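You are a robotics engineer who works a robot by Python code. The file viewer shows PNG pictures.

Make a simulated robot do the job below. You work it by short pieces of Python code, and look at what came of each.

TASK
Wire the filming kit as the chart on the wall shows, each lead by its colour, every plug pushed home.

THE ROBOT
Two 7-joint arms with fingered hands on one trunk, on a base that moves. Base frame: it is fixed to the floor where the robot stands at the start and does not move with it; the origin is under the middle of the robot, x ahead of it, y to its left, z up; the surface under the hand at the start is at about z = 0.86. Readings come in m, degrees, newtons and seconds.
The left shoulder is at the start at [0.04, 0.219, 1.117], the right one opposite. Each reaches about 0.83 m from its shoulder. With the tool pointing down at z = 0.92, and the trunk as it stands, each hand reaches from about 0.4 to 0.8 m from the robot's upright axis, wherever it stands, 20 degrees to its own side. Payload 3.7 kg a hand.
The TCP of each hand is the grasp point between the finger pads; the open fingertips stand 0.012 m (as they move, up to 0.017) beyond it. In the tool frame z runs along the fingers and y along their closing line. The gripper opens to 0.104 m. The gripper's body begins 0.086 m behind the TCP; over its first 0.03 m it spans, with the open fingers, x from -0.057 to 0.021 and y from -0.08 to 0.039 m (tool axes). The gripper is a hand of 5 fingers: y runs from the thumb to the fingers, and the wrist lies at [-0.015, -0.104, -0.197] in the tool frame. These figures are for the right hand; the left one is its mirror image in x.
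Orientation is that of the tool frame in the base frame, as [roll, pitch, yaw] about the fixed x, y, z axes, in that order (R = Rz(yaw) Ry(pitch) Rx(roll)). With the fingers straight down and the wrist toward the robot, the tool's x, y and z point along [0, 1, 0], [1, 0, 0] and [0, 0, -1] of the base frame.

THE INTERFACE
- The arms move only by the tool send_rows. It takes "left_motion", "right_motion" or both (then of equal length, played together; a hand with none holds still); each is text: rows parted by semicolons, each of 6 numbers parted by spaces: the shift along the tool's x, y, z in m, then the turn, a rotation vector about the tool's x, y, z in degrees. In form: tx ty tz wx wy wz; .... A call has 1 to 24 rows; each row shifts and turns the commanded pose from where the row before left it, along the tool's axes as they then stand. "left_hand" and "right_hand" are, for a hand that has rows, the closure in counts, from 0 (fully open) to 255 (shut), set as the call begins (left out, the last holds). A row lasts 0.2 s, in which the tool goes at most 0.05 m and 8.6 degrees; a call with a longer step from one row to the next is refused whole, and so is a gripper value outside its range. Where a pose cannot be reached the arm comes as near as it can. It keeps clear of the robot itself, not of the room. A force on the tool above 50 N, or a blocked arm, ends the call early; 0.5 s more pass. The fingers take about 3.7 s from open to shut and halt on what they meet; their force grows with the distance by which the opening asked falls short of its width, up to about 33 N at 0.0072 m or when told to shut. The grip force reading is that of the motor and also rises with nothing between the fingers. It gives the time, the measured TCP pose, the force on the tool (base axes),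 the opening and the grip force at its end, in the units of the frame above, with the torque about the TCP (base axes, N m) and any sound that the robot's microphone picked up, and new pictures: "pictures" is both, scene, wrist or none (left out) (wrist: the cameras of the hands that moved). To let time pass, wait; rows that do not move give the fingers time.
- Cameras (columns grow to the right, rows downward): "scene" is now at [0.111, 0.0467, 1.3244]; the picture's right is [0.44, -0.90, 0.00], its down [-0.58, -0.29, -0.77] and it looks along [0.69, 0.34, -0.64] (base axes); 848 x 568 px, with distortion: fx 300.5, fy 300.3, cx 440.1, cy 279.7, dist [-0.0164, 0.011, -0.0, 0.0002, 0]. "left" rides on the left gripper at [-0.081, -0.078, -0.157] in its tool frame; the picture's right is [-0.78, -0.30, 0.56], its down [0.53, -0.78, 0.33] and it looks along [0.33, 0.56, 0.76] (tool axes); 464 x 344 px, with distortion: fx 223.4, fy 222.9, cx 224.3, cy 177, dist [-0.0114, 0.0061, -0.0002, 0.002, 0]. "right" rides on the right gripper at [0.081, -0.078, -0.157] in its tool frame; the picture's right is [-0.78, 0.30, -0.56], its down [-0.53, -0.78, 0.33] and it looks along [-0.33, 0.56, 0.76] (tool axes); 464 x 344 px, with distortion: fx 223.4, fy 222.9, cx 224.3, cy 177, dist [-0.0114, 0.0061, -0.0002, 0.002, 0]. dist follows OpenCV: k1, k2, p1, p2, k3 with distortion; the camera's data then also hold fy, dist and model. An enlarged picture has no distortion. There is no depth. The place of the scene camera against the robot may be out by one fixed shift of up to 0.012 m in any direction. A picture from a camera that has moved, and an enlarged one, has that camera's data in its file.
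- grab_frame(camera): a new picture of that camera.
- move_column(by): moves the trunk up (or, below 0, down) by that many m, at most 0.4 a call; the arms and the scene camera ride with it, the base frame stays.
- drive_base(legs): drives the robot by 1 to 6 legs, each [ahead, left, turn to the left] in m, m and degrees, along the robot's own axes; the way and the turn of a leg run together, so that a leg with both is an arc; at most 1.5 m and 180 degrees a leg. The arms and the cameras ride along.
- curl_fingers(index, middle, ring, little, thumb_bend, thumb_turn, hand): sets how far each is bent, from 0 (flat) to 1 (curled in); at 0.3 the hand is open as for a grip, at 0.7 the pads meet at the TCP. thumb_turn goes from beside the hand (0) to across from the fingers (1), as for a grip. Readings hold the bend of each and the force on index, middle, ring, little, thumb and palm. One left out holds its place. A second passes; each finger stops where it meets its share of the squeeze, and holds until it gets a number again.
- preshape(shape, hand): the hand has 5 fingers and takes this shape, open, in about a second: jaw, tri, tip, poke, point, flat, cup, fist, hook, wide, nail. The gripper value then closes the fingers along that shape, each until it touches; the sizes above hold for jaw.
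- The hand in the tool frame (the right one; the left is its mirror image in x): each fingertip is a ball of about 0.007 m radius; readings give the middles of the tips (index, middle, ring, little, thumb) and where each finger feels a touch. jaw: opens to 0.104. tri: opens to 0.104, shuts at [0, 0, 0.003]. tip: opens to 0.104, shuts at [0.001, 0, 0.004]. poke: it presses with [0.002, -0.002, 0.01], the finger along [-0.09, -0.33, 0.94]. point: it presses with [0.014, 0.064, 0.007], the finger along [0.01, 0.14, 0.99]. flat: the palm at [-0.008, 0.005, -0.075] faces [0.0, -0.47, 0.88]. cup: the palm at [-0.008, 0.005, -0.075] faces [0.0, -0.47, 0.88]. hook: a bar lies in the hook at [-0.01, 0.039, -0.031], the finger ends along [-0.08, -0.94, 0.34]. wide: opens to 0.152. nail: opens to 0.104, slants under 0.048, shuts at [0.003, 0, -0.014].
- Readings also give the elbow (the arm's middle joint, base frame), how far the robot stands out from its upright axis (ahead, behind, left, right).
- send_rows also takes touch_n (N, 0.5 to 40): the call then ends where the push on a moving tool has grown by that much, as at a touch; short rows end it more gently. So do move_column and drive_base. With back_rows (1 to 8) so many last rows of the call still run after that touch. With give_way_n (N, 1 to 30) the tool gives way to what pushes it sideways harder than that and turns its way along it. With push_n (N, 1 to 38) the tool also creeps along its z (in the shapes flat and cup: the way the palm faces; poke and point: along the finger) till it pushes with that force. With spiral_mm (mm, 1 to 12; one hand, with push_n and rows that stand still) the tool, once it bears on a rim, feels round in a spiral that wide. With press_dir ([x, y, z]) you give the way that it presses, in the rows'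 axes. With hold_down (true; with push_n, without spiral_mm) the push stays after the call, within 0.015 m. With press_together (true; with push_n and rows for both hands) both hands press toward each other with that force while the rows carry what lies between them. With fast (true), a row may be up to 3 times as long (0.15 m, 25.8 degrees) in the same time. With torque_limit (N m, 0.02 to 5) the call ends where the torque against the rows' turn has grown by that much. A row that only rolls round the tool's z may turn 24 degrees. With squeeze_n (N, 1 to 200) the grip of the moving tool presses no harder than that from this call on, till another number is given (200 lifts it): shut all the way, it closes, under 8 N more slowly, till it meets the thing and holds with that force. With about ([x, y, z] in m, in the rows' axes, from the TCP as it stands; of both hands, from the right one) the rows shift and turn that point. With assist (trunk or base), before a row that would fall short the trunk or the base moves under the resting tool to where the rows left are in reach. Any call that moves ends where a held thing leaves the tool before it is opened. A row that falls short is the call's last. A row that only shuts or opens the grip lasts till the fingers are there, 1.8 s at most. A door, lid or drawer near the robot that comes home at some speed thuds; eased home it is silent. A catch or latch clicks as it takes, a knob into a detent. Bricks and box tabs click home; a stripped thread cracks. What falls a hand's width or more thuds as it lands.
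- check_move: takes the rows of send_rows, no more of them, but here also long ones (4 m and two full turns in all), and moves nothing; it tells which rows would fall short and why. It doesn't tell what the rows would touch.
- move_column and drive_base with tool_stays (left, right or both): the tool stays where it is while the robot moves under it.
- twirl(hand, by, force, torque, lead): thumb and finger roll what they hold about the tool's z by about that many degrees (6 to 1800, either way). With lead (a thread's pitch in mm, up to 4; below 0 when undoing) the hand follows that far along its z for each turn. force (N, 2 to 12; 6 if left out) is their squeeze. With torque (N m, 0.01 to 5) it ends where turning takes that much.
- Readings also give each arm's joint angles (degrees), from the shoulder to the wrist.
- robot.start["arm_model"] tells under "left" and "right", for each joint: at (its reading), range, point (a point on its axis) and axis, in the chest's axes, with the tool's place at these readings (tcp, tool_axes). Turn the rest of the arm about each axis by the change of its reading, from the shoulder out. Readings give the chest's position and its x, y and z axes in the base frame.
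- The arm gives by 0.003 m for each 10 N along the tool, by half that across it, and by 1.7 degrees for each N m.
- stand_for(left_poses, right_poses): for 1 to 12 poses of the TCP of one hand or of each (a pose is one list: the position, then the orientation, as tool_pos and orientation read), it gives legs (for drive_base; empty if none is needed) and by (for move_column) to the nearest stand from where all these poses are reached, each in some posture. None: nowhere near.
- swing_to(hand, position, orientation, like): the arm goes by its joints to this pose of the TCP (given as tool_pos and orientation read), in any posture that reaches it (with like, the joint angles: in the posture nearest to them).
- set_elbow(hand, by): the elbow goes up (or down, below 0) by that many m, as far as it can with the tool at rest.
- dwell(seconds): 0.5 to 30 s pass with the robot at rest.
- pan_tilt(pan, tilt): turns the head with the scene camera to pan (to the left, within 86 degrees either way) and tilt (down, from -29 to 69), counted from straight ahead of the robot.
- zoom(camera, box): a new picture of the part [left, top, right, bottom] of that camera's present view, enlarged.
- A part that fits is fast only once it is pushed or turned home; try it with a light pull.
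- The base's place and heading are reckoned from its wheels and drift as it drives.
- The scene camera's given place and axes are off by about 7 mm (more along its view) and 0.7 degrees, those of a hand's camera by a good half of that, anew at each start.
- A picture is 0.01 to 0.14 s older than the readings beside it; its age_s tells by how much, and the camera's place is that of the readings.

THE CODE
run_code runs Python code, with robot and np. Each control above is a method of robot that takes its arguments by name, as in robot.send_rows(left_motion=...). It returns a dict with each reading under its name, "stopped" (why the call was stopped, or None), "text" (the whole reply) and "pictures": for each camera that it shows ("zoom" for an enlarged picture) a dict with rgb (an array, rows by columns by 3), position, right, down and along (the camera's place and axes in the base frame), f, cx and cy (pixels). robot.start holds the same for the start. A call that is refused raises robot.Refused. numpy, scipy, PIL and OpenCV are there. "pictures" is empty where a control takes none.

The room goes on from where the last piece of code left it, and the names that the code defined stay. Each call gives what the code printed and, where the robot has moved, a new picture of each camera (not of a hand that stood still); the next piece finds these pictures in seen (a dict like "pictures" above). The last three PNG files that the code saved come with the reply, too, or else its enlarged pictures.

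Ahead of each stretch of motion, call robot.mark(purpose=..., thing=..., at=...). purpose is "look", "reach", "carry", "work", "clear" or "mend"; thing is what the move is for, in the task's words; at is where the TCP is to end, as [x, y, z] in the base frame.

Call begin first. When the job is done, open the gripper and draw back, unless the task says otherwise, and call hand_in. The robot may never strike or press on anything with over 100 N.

Request:
begin()

```text
The code runs in /workdir/runs/start0.
time: 0.0
left_tool_pos: [0.3102, 0.365, 1.1982]
left_orientation: [-179.9, 0.0, 89.9]
left_contact_force: [0.2, -0.1, -0.1]
left_moment: [0.0, 0.01, 0.04]
left_finger_gap: 0.1036
left_grasp_force: 0.0
left_shape: jaw
left_bend: [0.3, 0.3, 0.3, 0.3, 0.3, 0.97]
left_finger forces: [0.0, 0.0, 0.0, 0.1, 0.1, 0.0]
left_fingertips: [[-0.0066, 0.0576, 0.0023], [0.0112, 0.0587, 0.0042], [0.0279, 0.0595, 0.0001], [0.0435, 0.0569, -0.0187], [0.0002, -0.0583, 0.0022]]
left_joint angles: [28.6, 113.1, 18.1, 114.8, 114.4, -88.1, 29.7]
left_elbow: [-0.0043, 0.5098, 1.2413]
right_tool_pos: [0.4255, -0.0119, 1.1304]
right_orientation: [-179.9, 0.0, 90.0]
right_contact_force: [0.0, 0.7, -0.3]
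right_moment: [-0.01, 0.01, 0.03]
right_finger_gap: 0.1039
right_grasp_force: 0.0
right_shape: jaw
right_bend: [0.3, 0.3, 0.3, 0.3, 0.3, 0.97]
right_finger forces: [0.0, 0.1, 0.0, 0.0, 0.1, 0.1]
right_fingertips: [[0.0057, 0.0575, 0.0028], [-0.0102, 0.0594, 0.0042], [-0.0278, 0.0592, -0.0004], [-0.0431, 0.0575, -0.0193], [-0.0004, -0.0591, 0.0022]]
right_joint angles: [112.6, 19.8, -73.5, 106.0, -100.2, 104.5, -97.0]
right_elbow: [0.3217, -0.3077, 1.238]
trunk travel left (down, up): [-0.354, 0.117]
robot x, y, heading: [-0.0019, 0.0023, -0.2]
stands out: [0.502, 0.372, 0.587, 0.37]
chest position: [0.0014, 0.001, 1.1156]
chest axes: [[1.0, 0.0, -0.0007], [0.0, 1.0, -0.0016], [0.0007, 0.0016, 1.0]]
head pan, tilt: [26.3, 40.0]
at 0 s; pictures: scene, right, left
```

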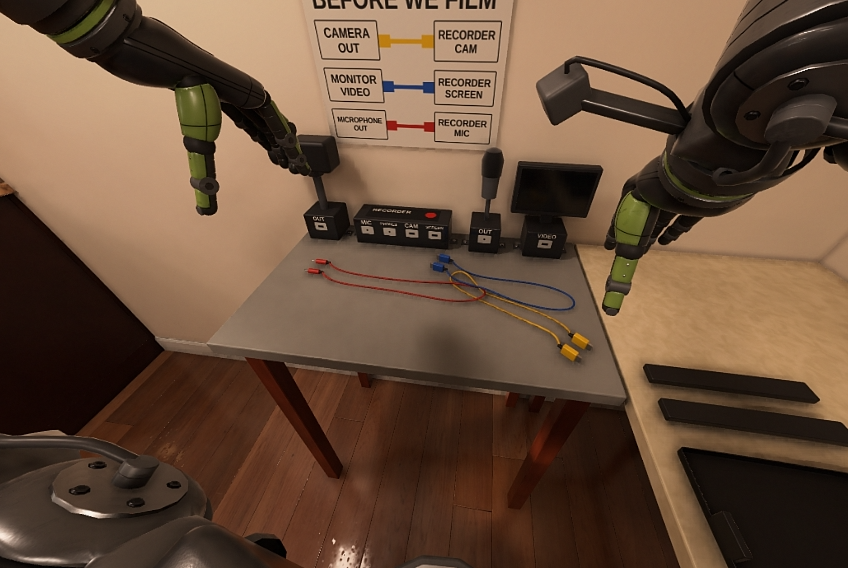

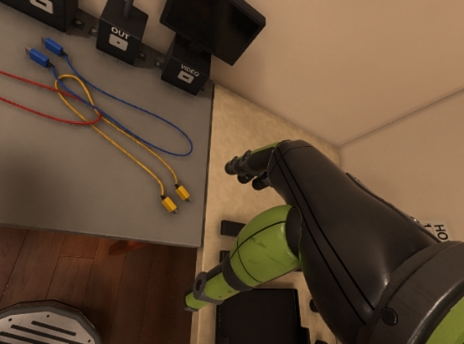

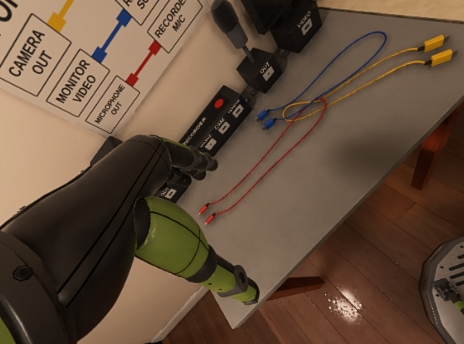

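```python
from PIL import Image
import json
print(robot.start.keys())
for k,p in robot.start['pictures'].items():
    print(k,{a:b for a,b in p.items() if a!='rgb'})
print(robot.start['arm_model'])
def Z(cam,box,name):
    r=robot.zoom(camera=cam,box=box); p=r['pictures']['zoom']
    Image.fromarray(p['rgb']).save(name+'.png'); print(name,p['rgb'].shape,{a:b for a,b in p.items() if a!='rgb'})
    return p
z1=Z('scene',[290,0,530,160],'z1')
z2=Z('scene',[295,180,465,290],'z2')
z3=Z('scene',[420,190,610,370],'z3')
```

```text
dict_keys(['stopped', 'text', 'time', 'left_tool_pos', 'left_orientation', 'left_contact_force', 'left_moment', 'left_finger_gap', 'left_grasp_force', 'left_shape', 'left_bend', 'left_finger forces', 'left_fingertips', 'left_joint angles', 'left_elbow', 'right_tool_pos', 'right_orientation', 'right_contact_force', 'right_moment', 'right_finger_gap', 'right_grasp_force', 'right_shape', 'right_bend', 'right_finger forces', 'right_fingertips', 'right_joint angles', 'right_elbow', 'trunk travel left (down, up)', 'robot x, y, heading', 'stands out', 'chest position', 'chest axes', 'head pan, tilt', 'pictures', 'arm_model'])
scene {'position': array([0.111 , 0.0467, 1.3244]), 'right': array([ 0.4437, -0.8962,  0.0011]), 'down': array([-0.5768, -0.2865, -0.765 ]), 'along': array([ 0.6859,  0.3388, -0.6441]), 'f': 300.5, 'cx': 440.1, 'cy': 279.7, 'fy': 300.3, 'dist': array([-0.0164,  0.011 , -0.    ,  0.0002,  0.    ]), 'model': 'radial', 'age_s': 0.02}
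right {'position': array([0.348 , 0.0703, 1.2881]), 'right': array([ 0.296 , -0.7756,  0.5575]), 'down': array([-0.7777, -0.5346, -0.3307]), 'along': array([ 0.5545, -0.3358, -0.7615]), 'f': 223.4, 'cx': 224.3, 'cy': 177.0, 'fy': 222.9, 'dist': array([-0.0114,  0.0061, -0.0002,  0.002 ,  0.    ]), 'model': 'radial', 'age_s': 0.047}
left {'position': array([0.2322, 0.2844, 1.3558]), 'right': array([-0.2962, -0.7768, -0.5558]), 'down': array([-0.777 ,  0.5344, -0.3328]), 'along': array([ 0.5554,  0.3334, -0.7618]), 'f': 223.4, 'cx': 224.3, 'cy': 177.0, 'fy': 222.9, 'dist': array([-0.0114,  0.0061, -0.0002,  0.002 ,  0.    ]), 'model': 'radial', 'age_s': 0.04}
{'left': {'at': [28.62, 113.14, 18.09, 114.84, 114.44, -88.14, 29.74], 'range': [[-66.0, 170.0], [-23.0, 147.0], [-147.0, 147.0], [2.0, 144.0], [-164.0, 164.0], [-115.0, 115.0], [-172.0, 172.0]], 'point': [[0.0392, 0.1488, 0.0009], [0.0392, 0.2174, 0.001], [0.0213, 0.3048, 0.0339], [-0.0066, 0.5064, 0.1249], [0.0625, 0.4754, 0.1836], [0.2043, 0.3763, 0.2822], [0.2374, 0.3764, 0.2383]], 'axis': [[0.0, -1.0, -0.0016], [0.8775, -0.0008, 0.4796], [0.1885, -0.919, -0.3463], [0.6916, 0.3746, -0.6176], [-0.7119, 0.4978, -0.4954], [-0.397, -0.8671, -0.3007], [-0.6021, -0.0012, 0.7984]], 'slides': [False, False, False, False, False, False, False], 'tcp': [0.3088, 0.3616, 0.085], 'tool_axes': [[0.0011, 1.0, 0.0024], [1.0, -0.0011, 0.0003], [0.0003, 0.0024, -1.0]]}, 'right': {'at': [112.62, 19.79, -73.53, 105.97, -100.18, 104.5, -97.04], 'range': [[-66.0, 170.0], [-23.0, 147.0], [-147.0, 147.0], [2.0, 144.0], [-164.0, 164.0], [-115.0, 115.0], [-172.0, 172.0]], 'point': [[0.0392, -0.1524, 0.0004], [0.0392, -0.2209, 0.0003], [0.1219, -0.2532, 0.0347], [0.3185, -0.3104, 0.1228], [0.331, -0.222, 0.1576], [0.3198, -0.0308, 0.212], [0.353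, -0.0308, 0.1681]], 'axis': [[0.0, -1.0, -0.0016], [0.3853, 0.0015, -0.9228], [0.8683, -0.3391, 0.362], [-0.458, -0.2682, 0.8475], [-0.056, 0.9602, 0.2736], [-0.7922, 0.124, -0.5975], [0.6023, 0.0017, -0.7983]], 'slides': [False, False, False, False, False, False, False], 'tcp': [0.4244, -0.0154, 0.0149], 'tool_axes': [[0.0002, 1.0, 0.0023], [1.0, -0.0002, 0.0006], [0.0006, 0.0023, -1.0]]}}
z1 (572, 848, 3) {'position': array([0.111 , 0.0467, 1.3244]), 'right': array([ 0.4437, -0.8962,  0.0011]), 'down': array([-0.5768, -0.2865, -0.765 ]), 'along': array([ 0.6859,  0.3388, -0.6441]), 'f': 1055.0, 'cx': 530.5, 'cy': 990.8, 'age_s': 0.02}
z2 (572, 848, 3) {'position': array([0.111 , 0.0467, 1.3244]), 'right': array([ 0.4437, -0.8962,  0.0011]), 'down': array([-0.5768, -0.2865, -0.765 ]), 'along': array([ 0.6859,  0.3388, -0.6441]), 'f': 1492.2, 'cx': 724.1, 'cy': 509.0, 'age_s': 0.02}
z3 (572, 848, 3) {'position': array([0.111 , 0.0467, 1.3244]), 'right': array([ 0.4437, -0.8962,  0.0011]), 'down': array([-0.5768, -0.2865, -0.765 ]), 'along': array([ 0.6859,  0.3388, -0.6441]), 'f': 949.4, 'cx': 186.0, 'cy': 284.7, 'age_s': 0.02}
at 0 s; pictures: z1.png, z2.png, z3.png
```

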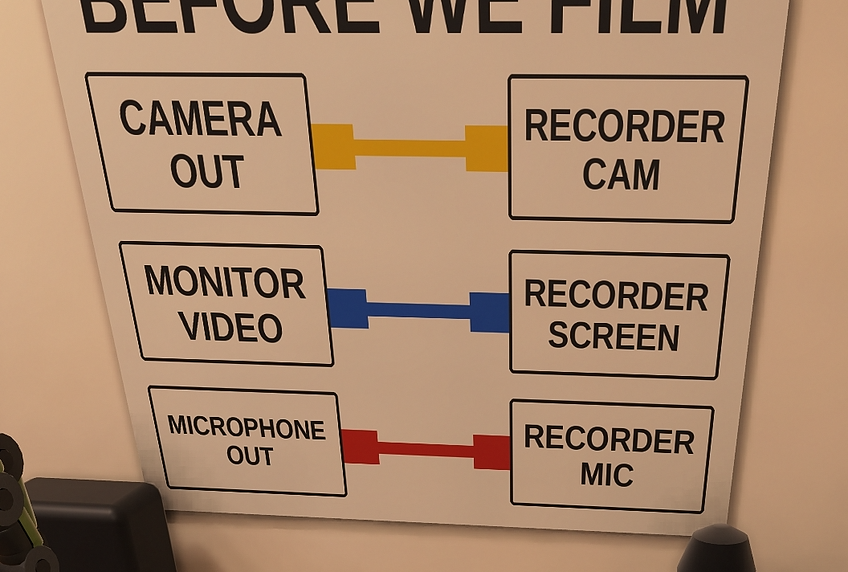

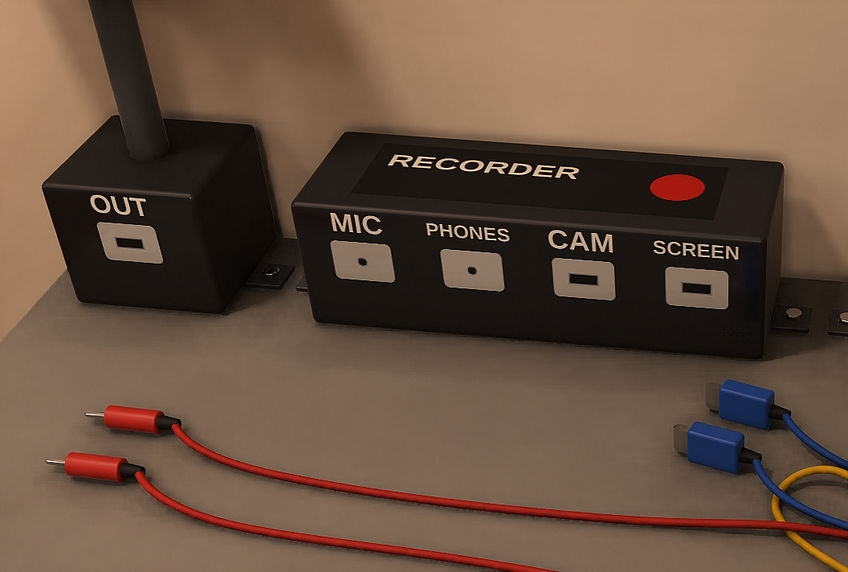

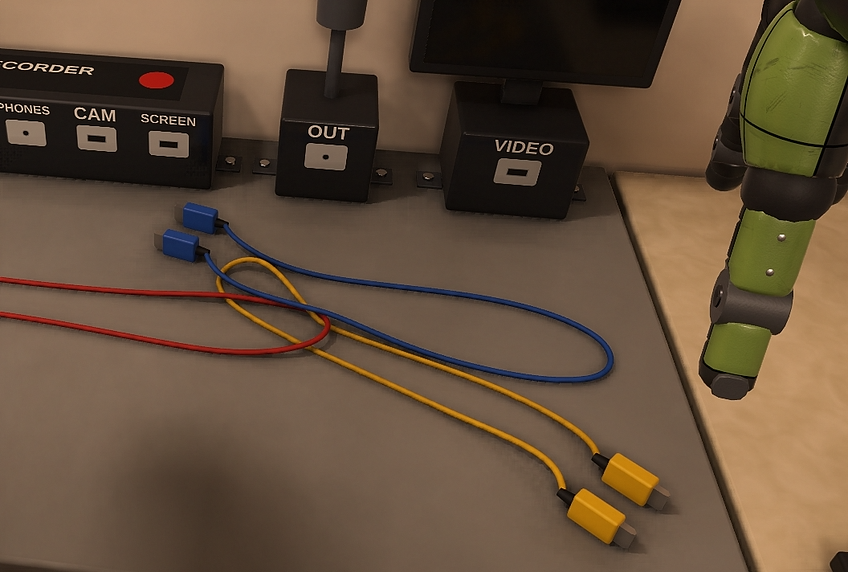

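```python
def Z(cam,box,name,pr=False):
    r=robot.zoom(camera=cam,box=box); p=r['pictures']['zoom']
    Image.fromarray(p['rgb']).save(name+'.png')
    if pr: print(name,p['rgb'].shape,{a:b for a,b in p.items() if a!='rgb'})
    return p
za=Z('scene',[400,205,505,276],'za',True)
zb=Z('right',[10,10,150,110],'zb',True)
zc=Z('left',[190,50,310,140],'zc',True)
```

```text
za (572, 848, 3) {'position': array([0.111 , 0.0467, 1.3244]), 'right': array([ 0.4437, -0.8962,  0.0011]), 'down': array([-0.5768, -0.2865, -0.765 ]), 'along': array([ 0.6859,  0.3388, -0.6441]), 'f': 2413.9, 'cx': 324.4, 'cy': 601.6, 'age_s': 0.02}
zb (348, 464, 3) {'position': array([0.348 , 0.0703, 1.2881]), 'right': array([ 0.296 , -0.7756,  0.5575]), 'down': array([-0.7777, -0.5346, -0.3307]), 'along': array([ 0.5545, -0.3358, -0.7615]), 'f': 729.7, 'cx': 707.7, 'cy': 559.2, 'age_s': 0.047}
zc (348, 464, 3) {'position': array([0.2322, 0.2844, 1.3558]), 'right': array([-0.2962, -0.7768, -0.5558]), 'down': array([-0.777 ,  0.5344, -0.3328]), 'along': array([ 0.5554,  0.3334, -0.7618]), 'f': 858.2, 'cx': 133.7, 'cy': 490.5, 'age_s': 0.04}
at 0 s; pictures: za.png, zb.png, zc.png
```

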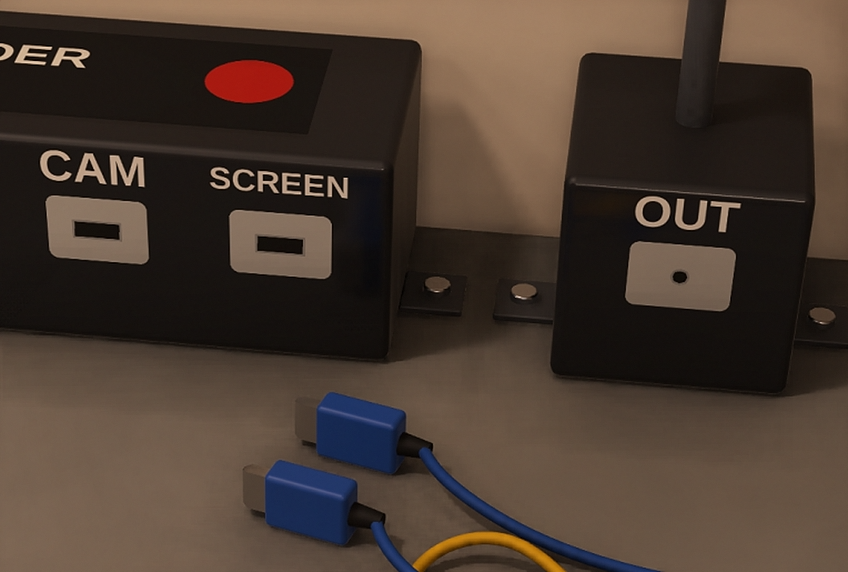

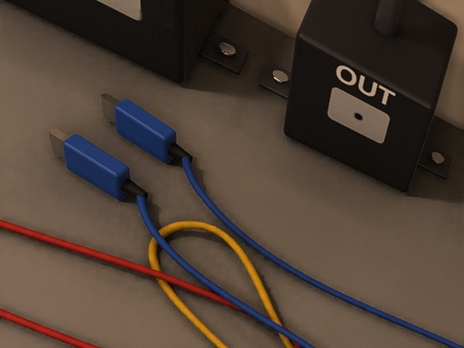

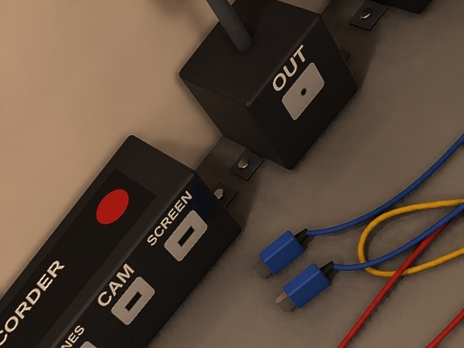

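```python
zbl=Z('scene',[415,245,475,285],'zbl',True)
zye=Z('scene',[545,322,611,366],'zye',True)
zre=Z('scene',[295,247,355,287],'zre',True)
```

```text
zbl (572, 848, 3) {'position': array([0.111 , 0.0467, 1.3244]), 'right': array([ 0.4437, -0.8962,  0.0011]), 'down': array([-0.5768, -0.2865, -0.765 ]), 'along': array([ 0.6859,  0.3388, -0.6441]), 'f': 4247.8, 'cx': 354.8, 'cy': 493.7, 'age_s': 0.02}
zye (572, 848, 3) {'position': array([0.111 , 0.0467, 1.3244]), 'right': array([ 0.4437, -0.8962,  0.0011]), 'down': array([-0.5768, -0.2865, -0.765 ]), 'along': array([ 0.6859,  0.3388, -0.6441]), 'f': 3829.9, 'cx': -1340.2, 'cy': -537.4, 'age_s': 0.02}
zre (572, 848, 3) {'position': array([0.111 , 0.0467, 1.3244]), 'right': array([ 0.4437, -0.8962,  0.0011]), 'down': array([-0.5768, -0.2865, -0.765 ]), 'along': array([ 0.6859,  0.3388, -0.6441]), 'f': 4218.6, 'cx': 2044.9, 'cy': 464.9, 'age_s': 0.02}
at 0 s; pictures: zbl.png, zye.png, zre.png
```

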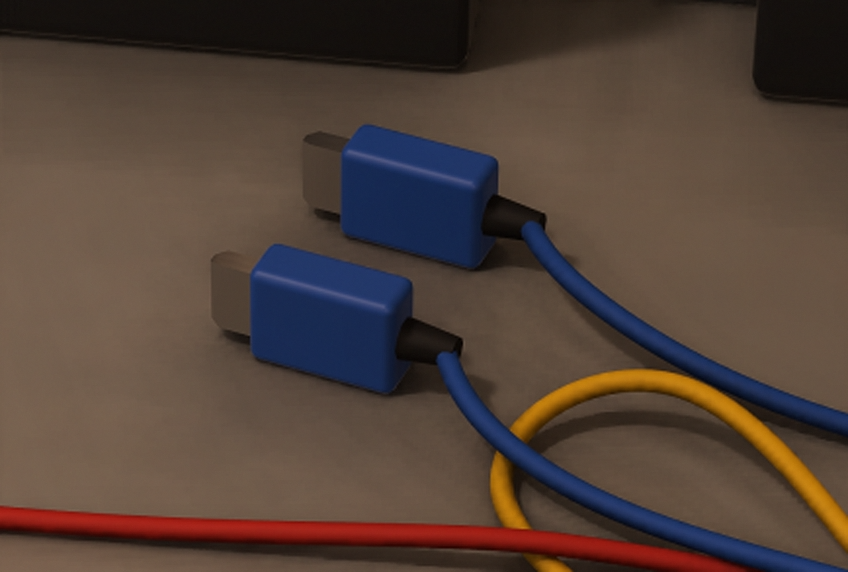

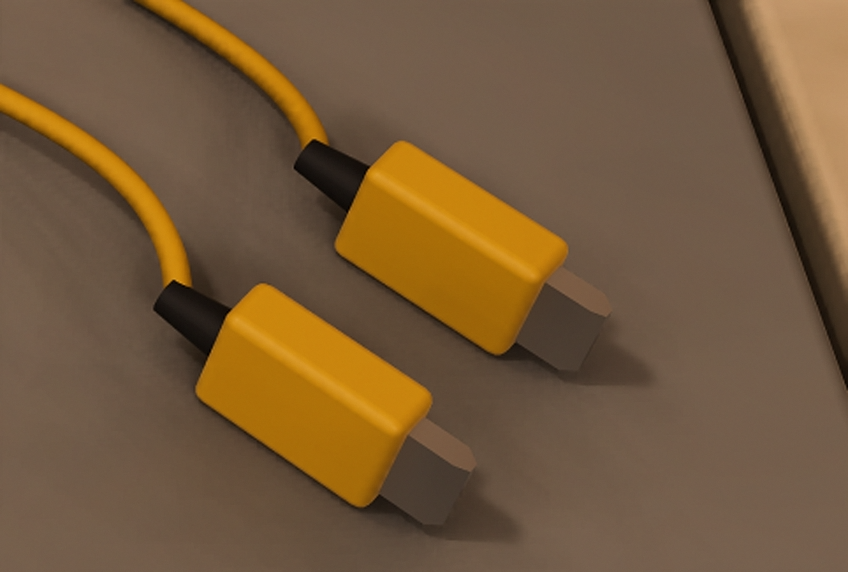

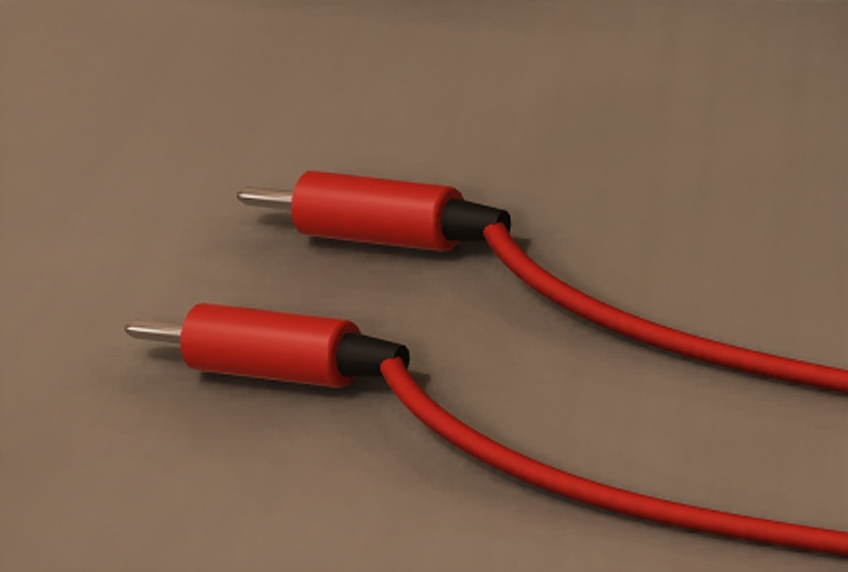

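```python
zblr=Z('right',[18,28,78,73],'zblr',True)
zyer=Z('right',[145,172,205,217],'zyer',True)
zyel=Z('left',[404,28,464,73],'zyel',True)
```

```text
zblr (348, 464, 3) {'position': array([0.348 , 0.0703, 1.2881]), 'right': array([ 0.296 , -0.7756,  0.5575]), 'down': array([-0.7777, -0.5346, -0.3307]), 'along': array([ 0.5545, -0.3358, -0.7615]), 'f': 1700.5, 'cx': 1588.1, 'cy': 1146.3, 'age_s': 0.047}
zyer (348, 464, 3) {'position': array([0.348 , 0.0703, 1.2881]), 'right': array([ 0.296 , -0.7756,  0.5575]), 'down': array([-0.7777, -0.5346, -0.3307]), 'along': array([ 0.5545, -0.3358, -0.7615]), 'f': 1717.8, 'cx': 612.2, 'cy': 38.7, 'age_s': 0.047}
zyel (348, 464, 3) {'position': array([0.2322, 0.2844, 1.3558]), 'right': array([-0.2962, -0.7768, -0.5558]), 'down': array([-0.777 ,  0.5344, -0.3328]), 'along': array([ 0.5554,  0.3334, -0.7618]), 'f': 1714.7, 'cx': -1374.4, 'cy': 1147.7, 'age_s': 0.04}
at 0 s; pictures: zblr.png, zyer.png, zyel.png
```

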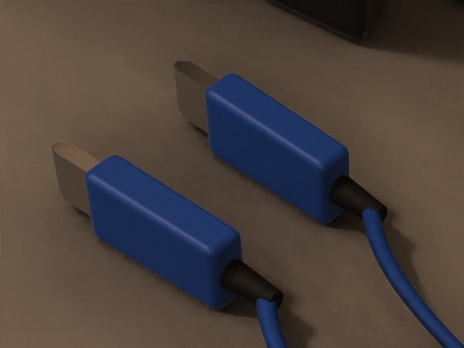

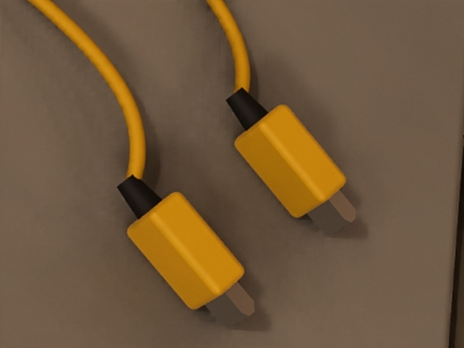

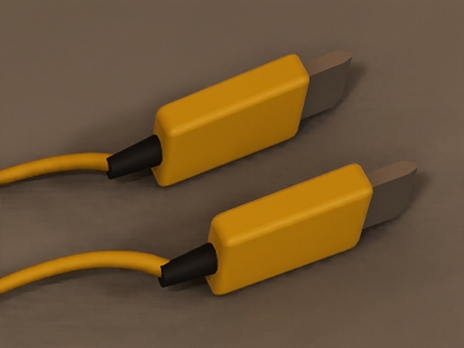

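```python
zs1=Z('scene',[298,205,358,245],'zs1',True)
zs2=Z('scene',[395,212,455,252],'zs2',True)
zs3=Z('scene',[515,224,575,264],'zs3',True)
```

```text
zs1 (572, 848, 3) {'position': array([0.111 , 0.0467, 1.3244]), 'right': array([ 0.4437, -0.8962,  0.0011]), 'down': array([-0.5768, -0.2865, -0.765 ]), 'along': array([ 0.6859,  0.3388, -0.6441]), 'f': 4212.9, 'cx': 2000.2, 'cy': 1056.0, 'age_s': 0.02}
zs2 (572, 848, 3) {'position': array([0.111 , 0.0467, 1.3244]), 'right': array([ 0.4437, -0.8962,  0.0011]), 'down': array([-0.5768, -0.2865, -0.765 ]), 'along': array([ 0.6859,  0.3388, -0.6441]), 'f': 4241.9, 'cx': 637.3, 'cy': 960.6, 'age_s': 0.02}
zs3 (572, 848, 3) {'position': array([0.111 , 0.0467, 1.3244]), 'right': array([ 0.4437, -0.8962,  0.0011]), 'down': array([-0.5768, -0.2865, -0.765 ]), 'along': array([ 0.6859,  0.3388, -0.6441]), 'f': 4224.4, 'cx': -1054.2, 'cy': 789.6, 'age_s': 0.02}
at 0 s; pictures: zs1.png, zs2.png, zs3.png
```

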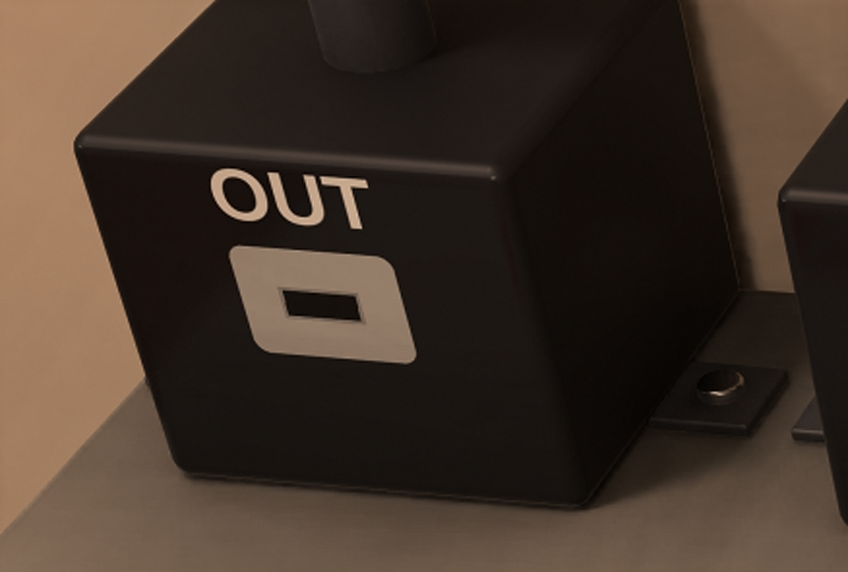

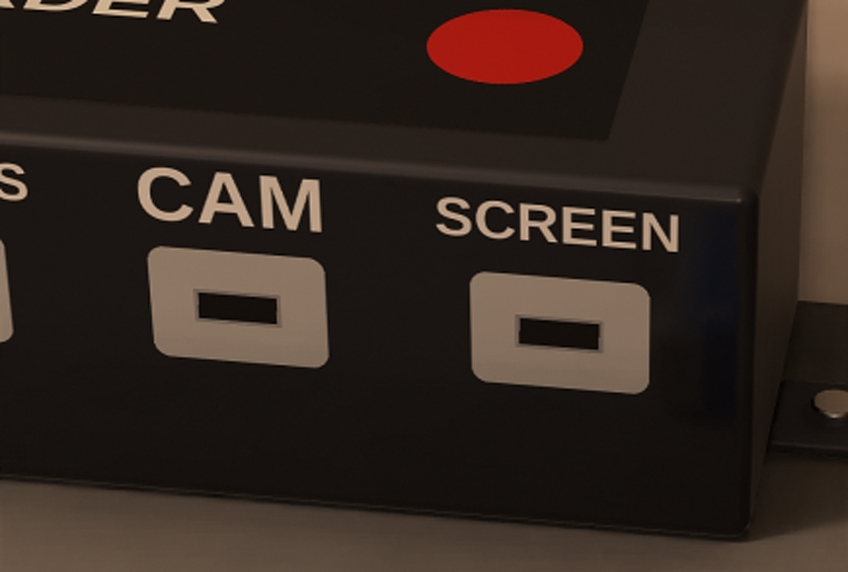

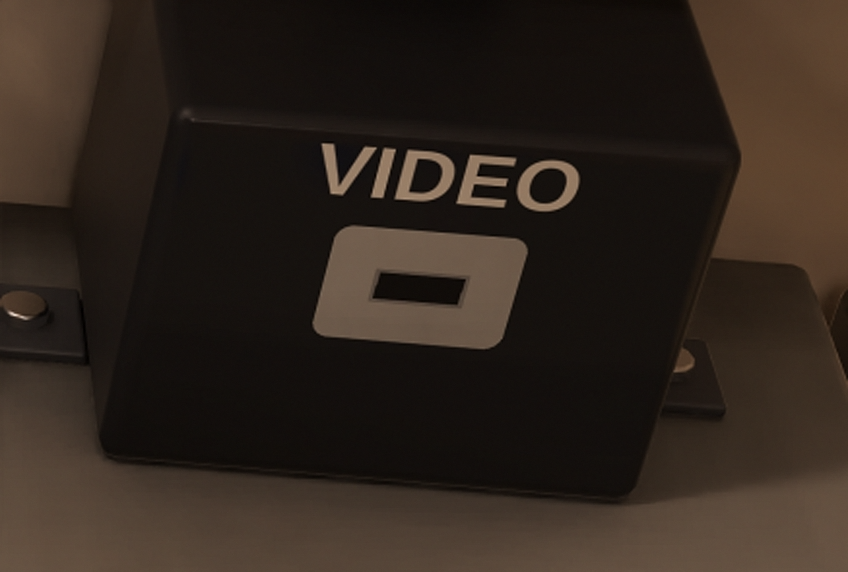

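```python
zr1=Z('right',[95,15,215,105],'zr1',True)
zl1=Z('left',[150,100,270,190],'zl1',True)
zl2=Z('left',[150,170,230,230],'zl2',True)
zl3=Z('left',[240,10,340,85],'zl3',True)
zl4=Z('left',[240,95,300,140],'zl4',True)
def mosaic(ps,name,cols=2):
    ims=[p['rgb'] for p in ps]
    h=max(i.shape[0] for i in ims); w=max(i.shape[1] for i in ims)
    rows=(len(ims)+cols-1)//cols
    M=np.zeros((rows*h,cols*w,3),np.uint8)
    for k,i in enumerate(ims):
        M[(k//cols)*h:(k//cols)*h+i.shape[0],(k%cols)*w:(k%cols)*w+i.shape[1]]=i
    Image.fromarray(M).save(name+'.png')
mosaic([zr1,zl1],'m1');mosaic([zl2,zl3],'m2');mosaic([zl4],'m3',1)
```

```text
zr1 (348, 464, 3) {'position': array([0.348 , 0.0703, 1.2881]), 'right': array([ 0.296 , -0.7756,  0.5575]), 'down': array([-0.7777, -0.5346, -0.3307]), 'along': array([ 0.5545, -0.3358, -0.7615]), 'f': 851.8, 'cx': 498.8, 'cy': 623.6, 'age_s': 0.047}
zl1 (348, 464, 3) {'position': array([0.2322, 0.2844, 1.3558]), 'right': array([-0.2962, -0.7768, -0.5558]), 'down': array([-0.777 ,  0.5344, -0.3328]), 'along': array([ 0.5554,  0.3334, -0.7618]), 'f': 859.0, 'cx': 287.6, 'cy': 297.6, 'age_s': 0.04}
zl2 (348, 464, 3) {'position': array([0.2322, 0.2844, 1.3558]), 'right': array([-0.2962, -0.7768, -0.5558]), 'down': array([-0.777 ,  0.5344, -0.3328]), 'along': array([ 0.5554,  0.3334, -0.7618]), 'f': 1287.8, 'cx': 430.6, 'cy': 40.6, 'age_s': 0.04}
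zl3 (348, 464, 3) {'position': array([0.2322, 0.2844, 1.3558]), 'right': array([-0.2962, -0.7768, -0.5558]), 'down': array([-0.777 ,  0.5344, -0.3328]), 'along': array([ 0.5554,  0.3334, -0.7618]), 'f': 1026.5, 'cx': -69.6, 'cy': 771.9, 'age_s': 0.04}
zl4 (348, 464, 3) {'position': array([0.2322, 0.2844, 1.3558]), 'right': array([-0.2962, -0.7768, -0.5558]), 'down': array([-0.777 ,  0.5344, -0.3328]), 'along': array([ 0.5554,  0.3334, -0.7618]), 'f': 1721.1, 'cx': -119.6, 'cy': 633.8, 'age_s': 0.04}
at 0 s; pictures: m1.png, m2.png, m3.png
```

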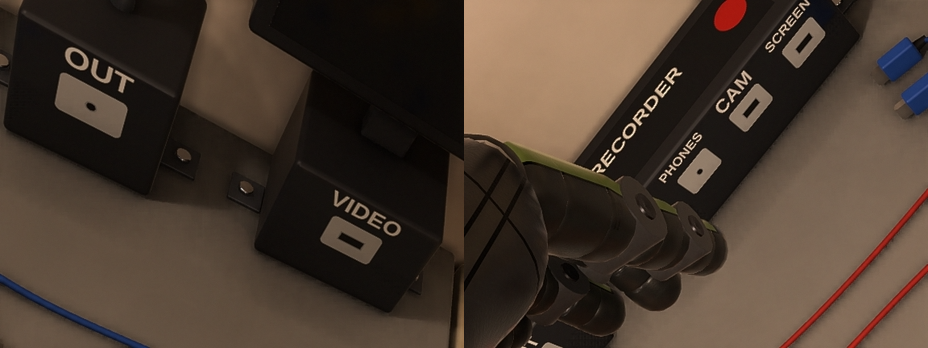

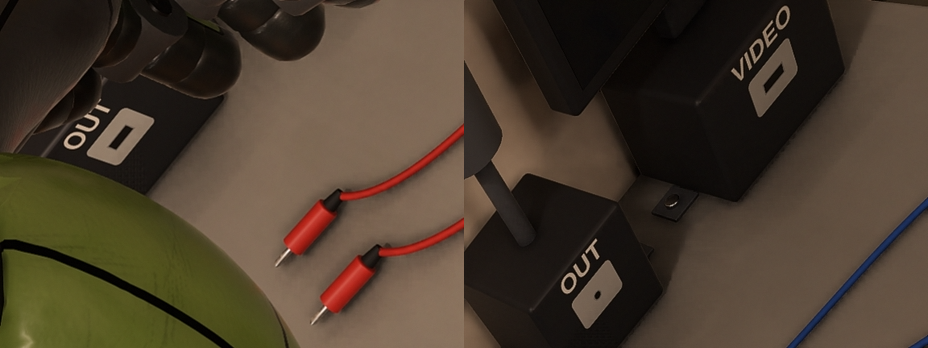

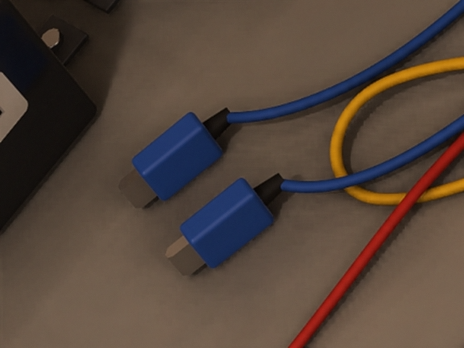

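```python
from scipy.spatial.transform import Rotation as Rot
from scipy.optimize import least_squares
np.set_printoptions(precision=4,suppress=True,linewidth=160)
def ray(p,u,v):
    x=(u-p['cx'])/p['f']; y=(v-p['cy'])/p.get('fy',p['f'])
    if 'dist' in p:
        import cv2
        K=np.array([[p['f'],0,p['cx']],[0,p['fy'],p['cy']],[0,0,1]])
        x,y=cv2.undistortPoints(np.array([[[u,v]]],float),K,np.array(p['dist']))[0,0]
    d=p['along']+x*p['right']+y*p['down']
    return np.array(p['position']),d/np.linalg.norm(d)
def tri(obs):
    A=np.zeros((3,3));b=np.zeros(3);rs=[ray(*o) for o in obs]
    for o,d in rs:
        M=np.eye(3)-np.outer(d,d);A+=M;b+=M@o
    X=np.linalg.solve(A,b)
    return X,[round(float(np.linalg.norm(np.cross(X-o,d)))*1000,1) for o,d in rs]
def onz(p,u,v,z):
    o,d=ray(p,u,v); return o+d*(z-o[2])/d[2]
def proj(p,X):
    X=np.atleast_2d(X)-p['position']; z=X@p['along']
    x=X@p['right']/z;y=X@p['down']/z
    if 'dist' in p:
        k1,k2,p1,p2,k3=p['dist'];r2=x*x+y*y;s=1+k1*r2+k2*r2*r2
        x,y=x*s+2*p1*x*y+p2*(r2+2*x*x),y*s+p1*(r2+2*y*y)+2*p2*x*y
    return np.c_[p['cx']+p['f']*x,p['cy']+p.get('fy',p['f'])*y].squeeze()
OBS={
'micout':[(za,680,277),(zb,358,116.5),(zc,304,91.5)],
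'video':[(zs3,419,288),(zr1,351,241),(zl3,773-464,79)],
'screen':[(zs2,559,333),(zc,186,236)],
'cam':[(zs2,238,308),(zc,133,301)],
'phones':[(z2,472,270.5),(zl1,700-464,172)],
'camout':[(zs1,322,305),(zl2,121,138)],
'redtipA':[(zre,237,196),(zl2,276,266)],
'redtipB':[(zre,125,329),(zl2,311,325)],
'redbackA':[(zre,506,221),(zl2,340,192)],
'redbackB':[(zre,404,357),(zl2,379,247)],
'bluebackA':[(zbl,541,224),(zblr,381,213),(zl4,229,116)],
'bluebackB':[(zbl,457,349),(zblr,277,298),(zl4,281,181)],
'yelbackA':[(zye,304,153),(zyer,234,94),(zyel,109,168)],
'yelbackB':[(zye,163,294),(zyer,125,182),(zyel,162,277)],
'screw1':[(za,437,285),(zb,228,48)],
'screw2':[(za,524,291),(zb,281,76),(zc,243,163)],
'screw4':[(zs3,25,305),(zr1,247,187),(zl3,673-464,200)],
}
for k,o in OBS.items(): print(k,*tri(o))
```

```text
micout [0.7703 0.2411 0.8975] [2.9, 3.5, 6.4]
video [0.8247 0.0925 0.8947] [4.0, 2.7, 6.5]
screen [0.7367 0.3701 0.8932] [3.7, 3.7]
cam [0.7179 0.4307 0.8921] [3.4, 3.4]
phones [0.697  0.4907 0.8923] [2.7, 2.7]
camout [0.6341 0.683  0.8915] [1.4, 1.4]
redtipA [0.5334 0.6315 0.854 ] [1.9, 1.9]
redtipB [0.4944 0.6206 0.8533] [1.6, 1.6]
redbackA [0.5508 0.5826 0.8527] [1.6, 1.6]
redbackB [0.5113 0.5706 0.8528] [1.8, 1.8]
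bluebackA [0.6896 0.2938 0.8622] [1.6, 3.9, 5.5]
bluebackB [0.6489 0.2914 0.8625] [1.7, 3.9, 5.6]
yelbackA [ 0.5709 -0.0136  0.8647] [4.7, 3.8, 6.6]
yelbackB [0.5322 0.0013 0.8657] [4.4, 4.1, 6.4]
screw1 [0.7827 0.3339 0.8575] [0.1, 0.1]
screw2 [0.7986 0.3061 0.8567] [2.6, 3.7, 6.3]
screw4 [0.8451 0.1663 0.857 ] [3.7, 2.6, 6.2]
at 0 s; pictures: none, as the robot has not moved
```

```python
S0=robot.start['pictures']['scene']
th=np.radians(18.2); n=np.array([np.cos(th),np.sin(th),0]); l=np.array([-np.sin(th),np.cos(th),0]); up=np.array([0,0,1.])
def T(X): return np.array([X@n,X@l,X[2]])
for nm,(u,v) in dict(fl=(208,343),fr=(625,398),br=(577,245)).items():
    X=onz(S0,u,v,0.85);print(nm,X,T(X))
for k,o in OBS.items(): print(k,T(tri(o)[0]))
zh1=Z('scene',[520,30,848,330],'zh1')
zh2=Z('scene',[150,50,400,230],'zh2')
zh3=Z('scene',[440,130,640,270],'zh3')
```

```text
fl [0.2395 0.6195 0.85  ] [0.421  0.5138 0.85  ]
fr [ 0.4779 -0.1182  0.85  ] [ 0.417  -0.2616  0.85  ]
br [0.9278 0.0147 0.85  ] [ 0.886  -0.2758  0.85  ]
micout [ 0.8071 -0.0116  0.8975]
video [ 0.8123 -0.1697  0.8947]
screen [0.8154 0.1215 0.8932]
cam [0.8165 0.185  0.8921]
phones [0.8154 0.2485 0.8923]
camout [0.8158 0.4508 0.8915]
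redtipA [0.704  0.4333 0.854 ]
redtipB [0.6635 0.4352 0.8533]
redbackA [0.7052 0.3815 0.8527]
redbackB [0.664  0.3823 0.8528]
bluebackA [0.7468 0.0638 0.8622]
bluebackB [0.7074 0.0742 0.8625]
yelbackA [ 0.538  -0.1912  0.8647]
yelbackB [ 0.506  -0.165   0.8657]
screw1 [0.8478 0.0728 0.8575]
screw2 [0.8543 0.0413 0.8567]
screw4 [ 0.8548 -0.1059  0.857 ]
at 0 s; pictures: zh1.png, zh2.png, zh3.png
```

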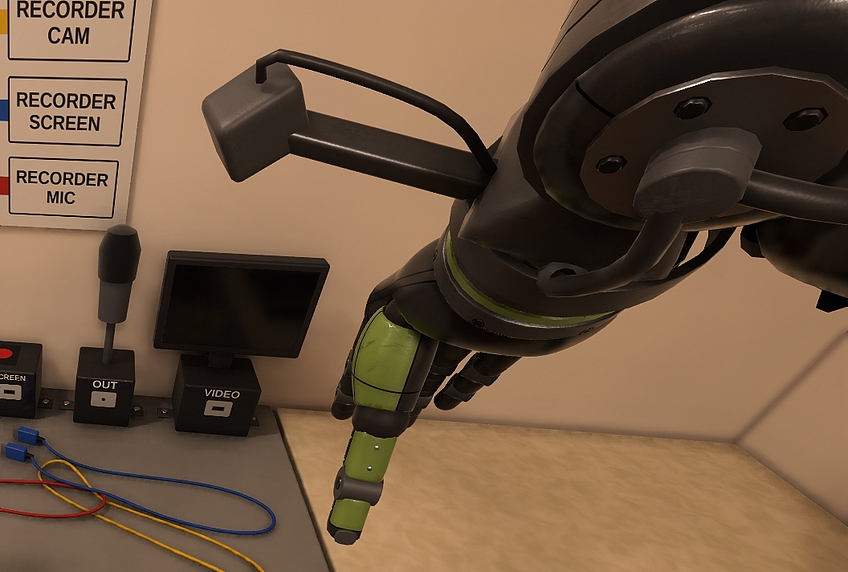

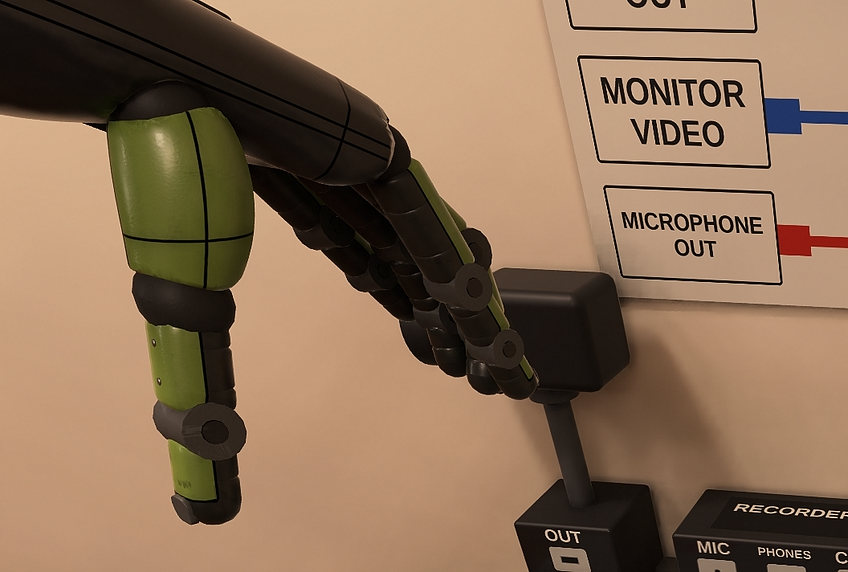

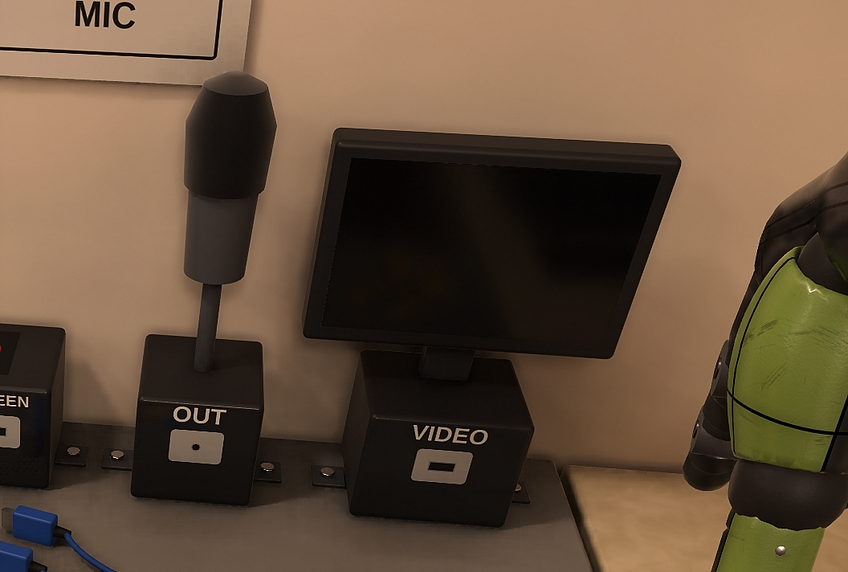

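```python
st=robot.start
def Rm(o): return Rot.from_euler('xyz',o,degrees=True).as_matrix()
def eul(R): return Rot.from_matrix(R).as_euler('xyz',degrees=True)
def pose(r,h): return np.array(r[h+'_tool_pos']),Rm(r[h+'_orientation'])
def onplane(p,u,v,P0,N):
    o,d=ray(p,u,v); return o+d*((P0-o)@N)/(d@N)
P,R=pose(st,'left')
for nm,(u,v,x) in dict(mcp=(385,152,-.013),pip=(475,287,-.018),dip=(511,348,-.015),tip=(519,383,-.0066),tb=(150,105,0),tm=(183,300,0),tip_=(215,431,-.008),tt=(213,500,0)).items():
    X=onplane(zh2,u,v,P+R[:,0]*x,R[:,0]); print(nm,R.T@(X-P))
print(proj(zh2,P+np.array(st['left_fingertips'])@R.T))
P,R=pose(st,'right');print(proj(zh1,P+np.array(st['right_fingertips'])@R.T),proj(zh1,st['pictures']['right']['position']))
# tall things
for nm,(p,u,v,d) in dict(mic_top=(zh3,232,75,.845),mic_l=(zh3,186,125,.845),mic_r=(zh3,276,125,.845),mic_bot=(zh3,213,270,.845),mon_tl=(zh3,333,137,.84),mon_tr=(zh3,681,160,.84),mon_br=(zh3,612,358,.84),vid_tl=(zh3,368,418,.812),vid_tr=(zh3,533,428,.812),vid_bl=(zh3,350,515,.812),rec_tr=(za,390,168,.815),rec_br=(za,388,358,.815),rec_tl=(z2,292,205,.815),cam_tl=(zs1,76,145,.815),cam_tr=(zs1,497,175,.815),cam_br=(zs1,585,506,.815),camb_tr=(zh2,580,292,.82),camb_br=(zh2,598,395,.82)).items():
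    print(nm,T(onplane(p,u,v,n*d,n)))
for nm,(p,u,v,z) in dict(micpost=(zh3,205,366,.915),monpost=(zh3,445,378,.915),campost=(zs1,378,48,.915)).items(): print(nm,T(onz(p,u,v,z)))
# plug size
for nm,(u,v,z) in dict(a=(262,282,.872),b=(436,395,.872),c=(402,428,.872),d=(229,314,.872),e=(193,393,.85),f=(365,512,.85),t1=(477,458,.868),t2=(445,524,.855)).items(): print(nm,T(onz(zye,u,v,z)))
AM=st['arm_model']
def fk(h,q,full=False):
    m=AM[h];Rr=np.eye(3);t=np.zeros(3);pts=[];axs=[]
    for i in range(7):
        a=np.array(m['axis'][i]);a=a/np.linalg.norm(a);p=np.array(m['point'][i])
        pts.append(Rr@p+t);axs.append(Rr@a)
        Ri=Rot.from_rotvec(a*np.radians(q[i]-m['at'][i])).as_matrix()
        t=t+Rr@(p-Ri@p);Rr=Rr@Ri
    P=Rr@np.array(m['tcp'])+t;Rt=Rr@np.array(m['tool_axes']).T
    return (P,Rt,np.array(pts),np.array(axs)) if full else (P,Rt)
print(fk('right',AM['right']['at']))
print(fk('right',[0,0,0,90,0,0,0],True));print(fk('left',[0,0,0,90,0,0,0],True))
```

```text
mcp [-0.013   0.0267 -0.074 ]
pip [-0.018   0.0404 -0.0322]
dip [-0.015   0.0504 -0.0083]
tip [-0.0066  0.0564  0.0079]
tb [ 0.     -0.0274 -0.0911]
tm [-0.     -0.0419 -0.0463]
tip_ [-0.008  -0.0542 -0.0142]
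tt [-0.     -0.0602  0.0068]
[[517.1979 367.5164]
 [487.1861 364.3823]
 [454.8487 346.7089]
 [404.5032 293.0082]
 [211.3047 483.3185]]
[[351.375  399.5688]
 [378.0879 406.045 ]
 [412.6912 406.8912]
 [456.6832 387.5071]
 [355.1459 515.4219]] [266.0128 136.4178]
mic_top [ 0.845  -0.0087  1.1147]
mic_l [0.845  0.0144 1.0862]
mic_r [ 0.845  -0.0366  1.0887]
mic_bot [ 0.845  -0.0101  0.9993]
mon_tl [ 0.84   -0.0688  1.0852]
mon_tr [ 0.84   -0.2581  1.082 ]
mon_br [ 0.84   -0.2584  0.9604]
vid_tl [ 0.812  -0.116   0.9222]
vid_tr [ 0.812  -0.2163  0.9237]
vid_bl [ 0.812  -0.1179  0.8473]
rec_tr [0.815  0.0869 0.9223]
rec_br [0.815  0.0862 0.8471]
rec_tl [0.815  0.3489 0.9232]
cam_tl [0.815  0.4947 0.9235]
cam_tr [0.815  0.4068 0.9236]
cam_br [0.815  0.4059 0.8472]
camb_tr [0.82   0.3846 1.1194]
camb_br [0.82   0.3898 1.0421]
micpost [ 0.878  -0.0128  0.915 ]
monpost [ 0.8846 -0.1737  0.915 ]
campost [0.8789 0.4629 0.915 ]
a [ 0.5012 -0.1731  0.872 ]
b [ 0.4841 -0.1941  0.872 ]
c [ 0.4776 -0.1882  0.872 ]
d [ 0.4946 -0.1673  0.872 ]
e [ 0.4971 -0.1682  0.85  ]
f [ 0.4791 -0.1896  0.85  ]
t1 [ 0.477  -0.1994  0.868 ]
t2 [ 0.4749 -0.1984  0.855 ]
(array([ 0.4244, -0.0154,  0.0149]), array([[ 0.0002,  1.    ,  0.0006],
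       [ 1.    , -0.0002,  0.0023],
       [ 0.0023,  0.0006, -1.    ]]))
(array([ 0.5726, -0.2053, -0.3717]), array([[ 0.0001,  0.6011,  0.7992],
       [ 1.    , -0.0015,  0.0009],
       [ 0.0017,  0.7992, -0.6011]]), array([[ 0.0392, -0.1524,  0.0004],
       [ 0.0392, -0.2209,  0.0003],
       [ 0.0392, -0.2208, -0.0949],
       [ 0.0594, -0.2203, -0.3169],
       [ 0.1531, -0.2204, -0.3369],
       [ 0.3522, -0.2205, -0.3367],
       [ 0.4073, -0.2204, -0.3365]]), array([[ 0.    , -1.    , -0.0016],
       [-1.    ,  0.    , -0.0007],
       [ 0.0007,  0.0017, -1.    ],
       [-0.0001, -1.    , -0.0017],
       [ 1.    , -0.0001,  0.0008],
       [-0.0001, -1.    , -0.0016],
       [ 1.    , -0.0002,  0.0009]]))
(array([ 0.5726,  0.2029, -0.3712]), array([[ 0.    ,  0.6013,  0.799 ],
       [ 1.    , -0.0014,  0.001 ],
       [ 0.0017,  0.799 , -0.6013]]), array([[ 0.0392,  0.1488,  0.0009],
       [ 0.0392,  0.2174,  0.001 ],
       [ 0.0393,  0.2175, -0.0941],
       [ 0.0594,  0.2178, -0.3161],
       [ 0.1531,  0.2179, -0.3361],
       [ 0.3522,  0.2179, -0.336 ],
       [ 0.4072,  0.218 , -0.336 ]]), array([[ 0.    , -1.    , -0.0016],
       [ 1.    , -0.    ,  0.0007],
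       [-0.0006, -0.0016,  1.    ],
       [-0.0002, -1.    , -0.0016],
       [-1.    ,  0.0001, -0.0006],
       [-0.    , -1.    , -0.0017],
       [-1.    ,  0.0001, -0.0007]]))
at 0 s; pictures: none, as the robot has not moved
```

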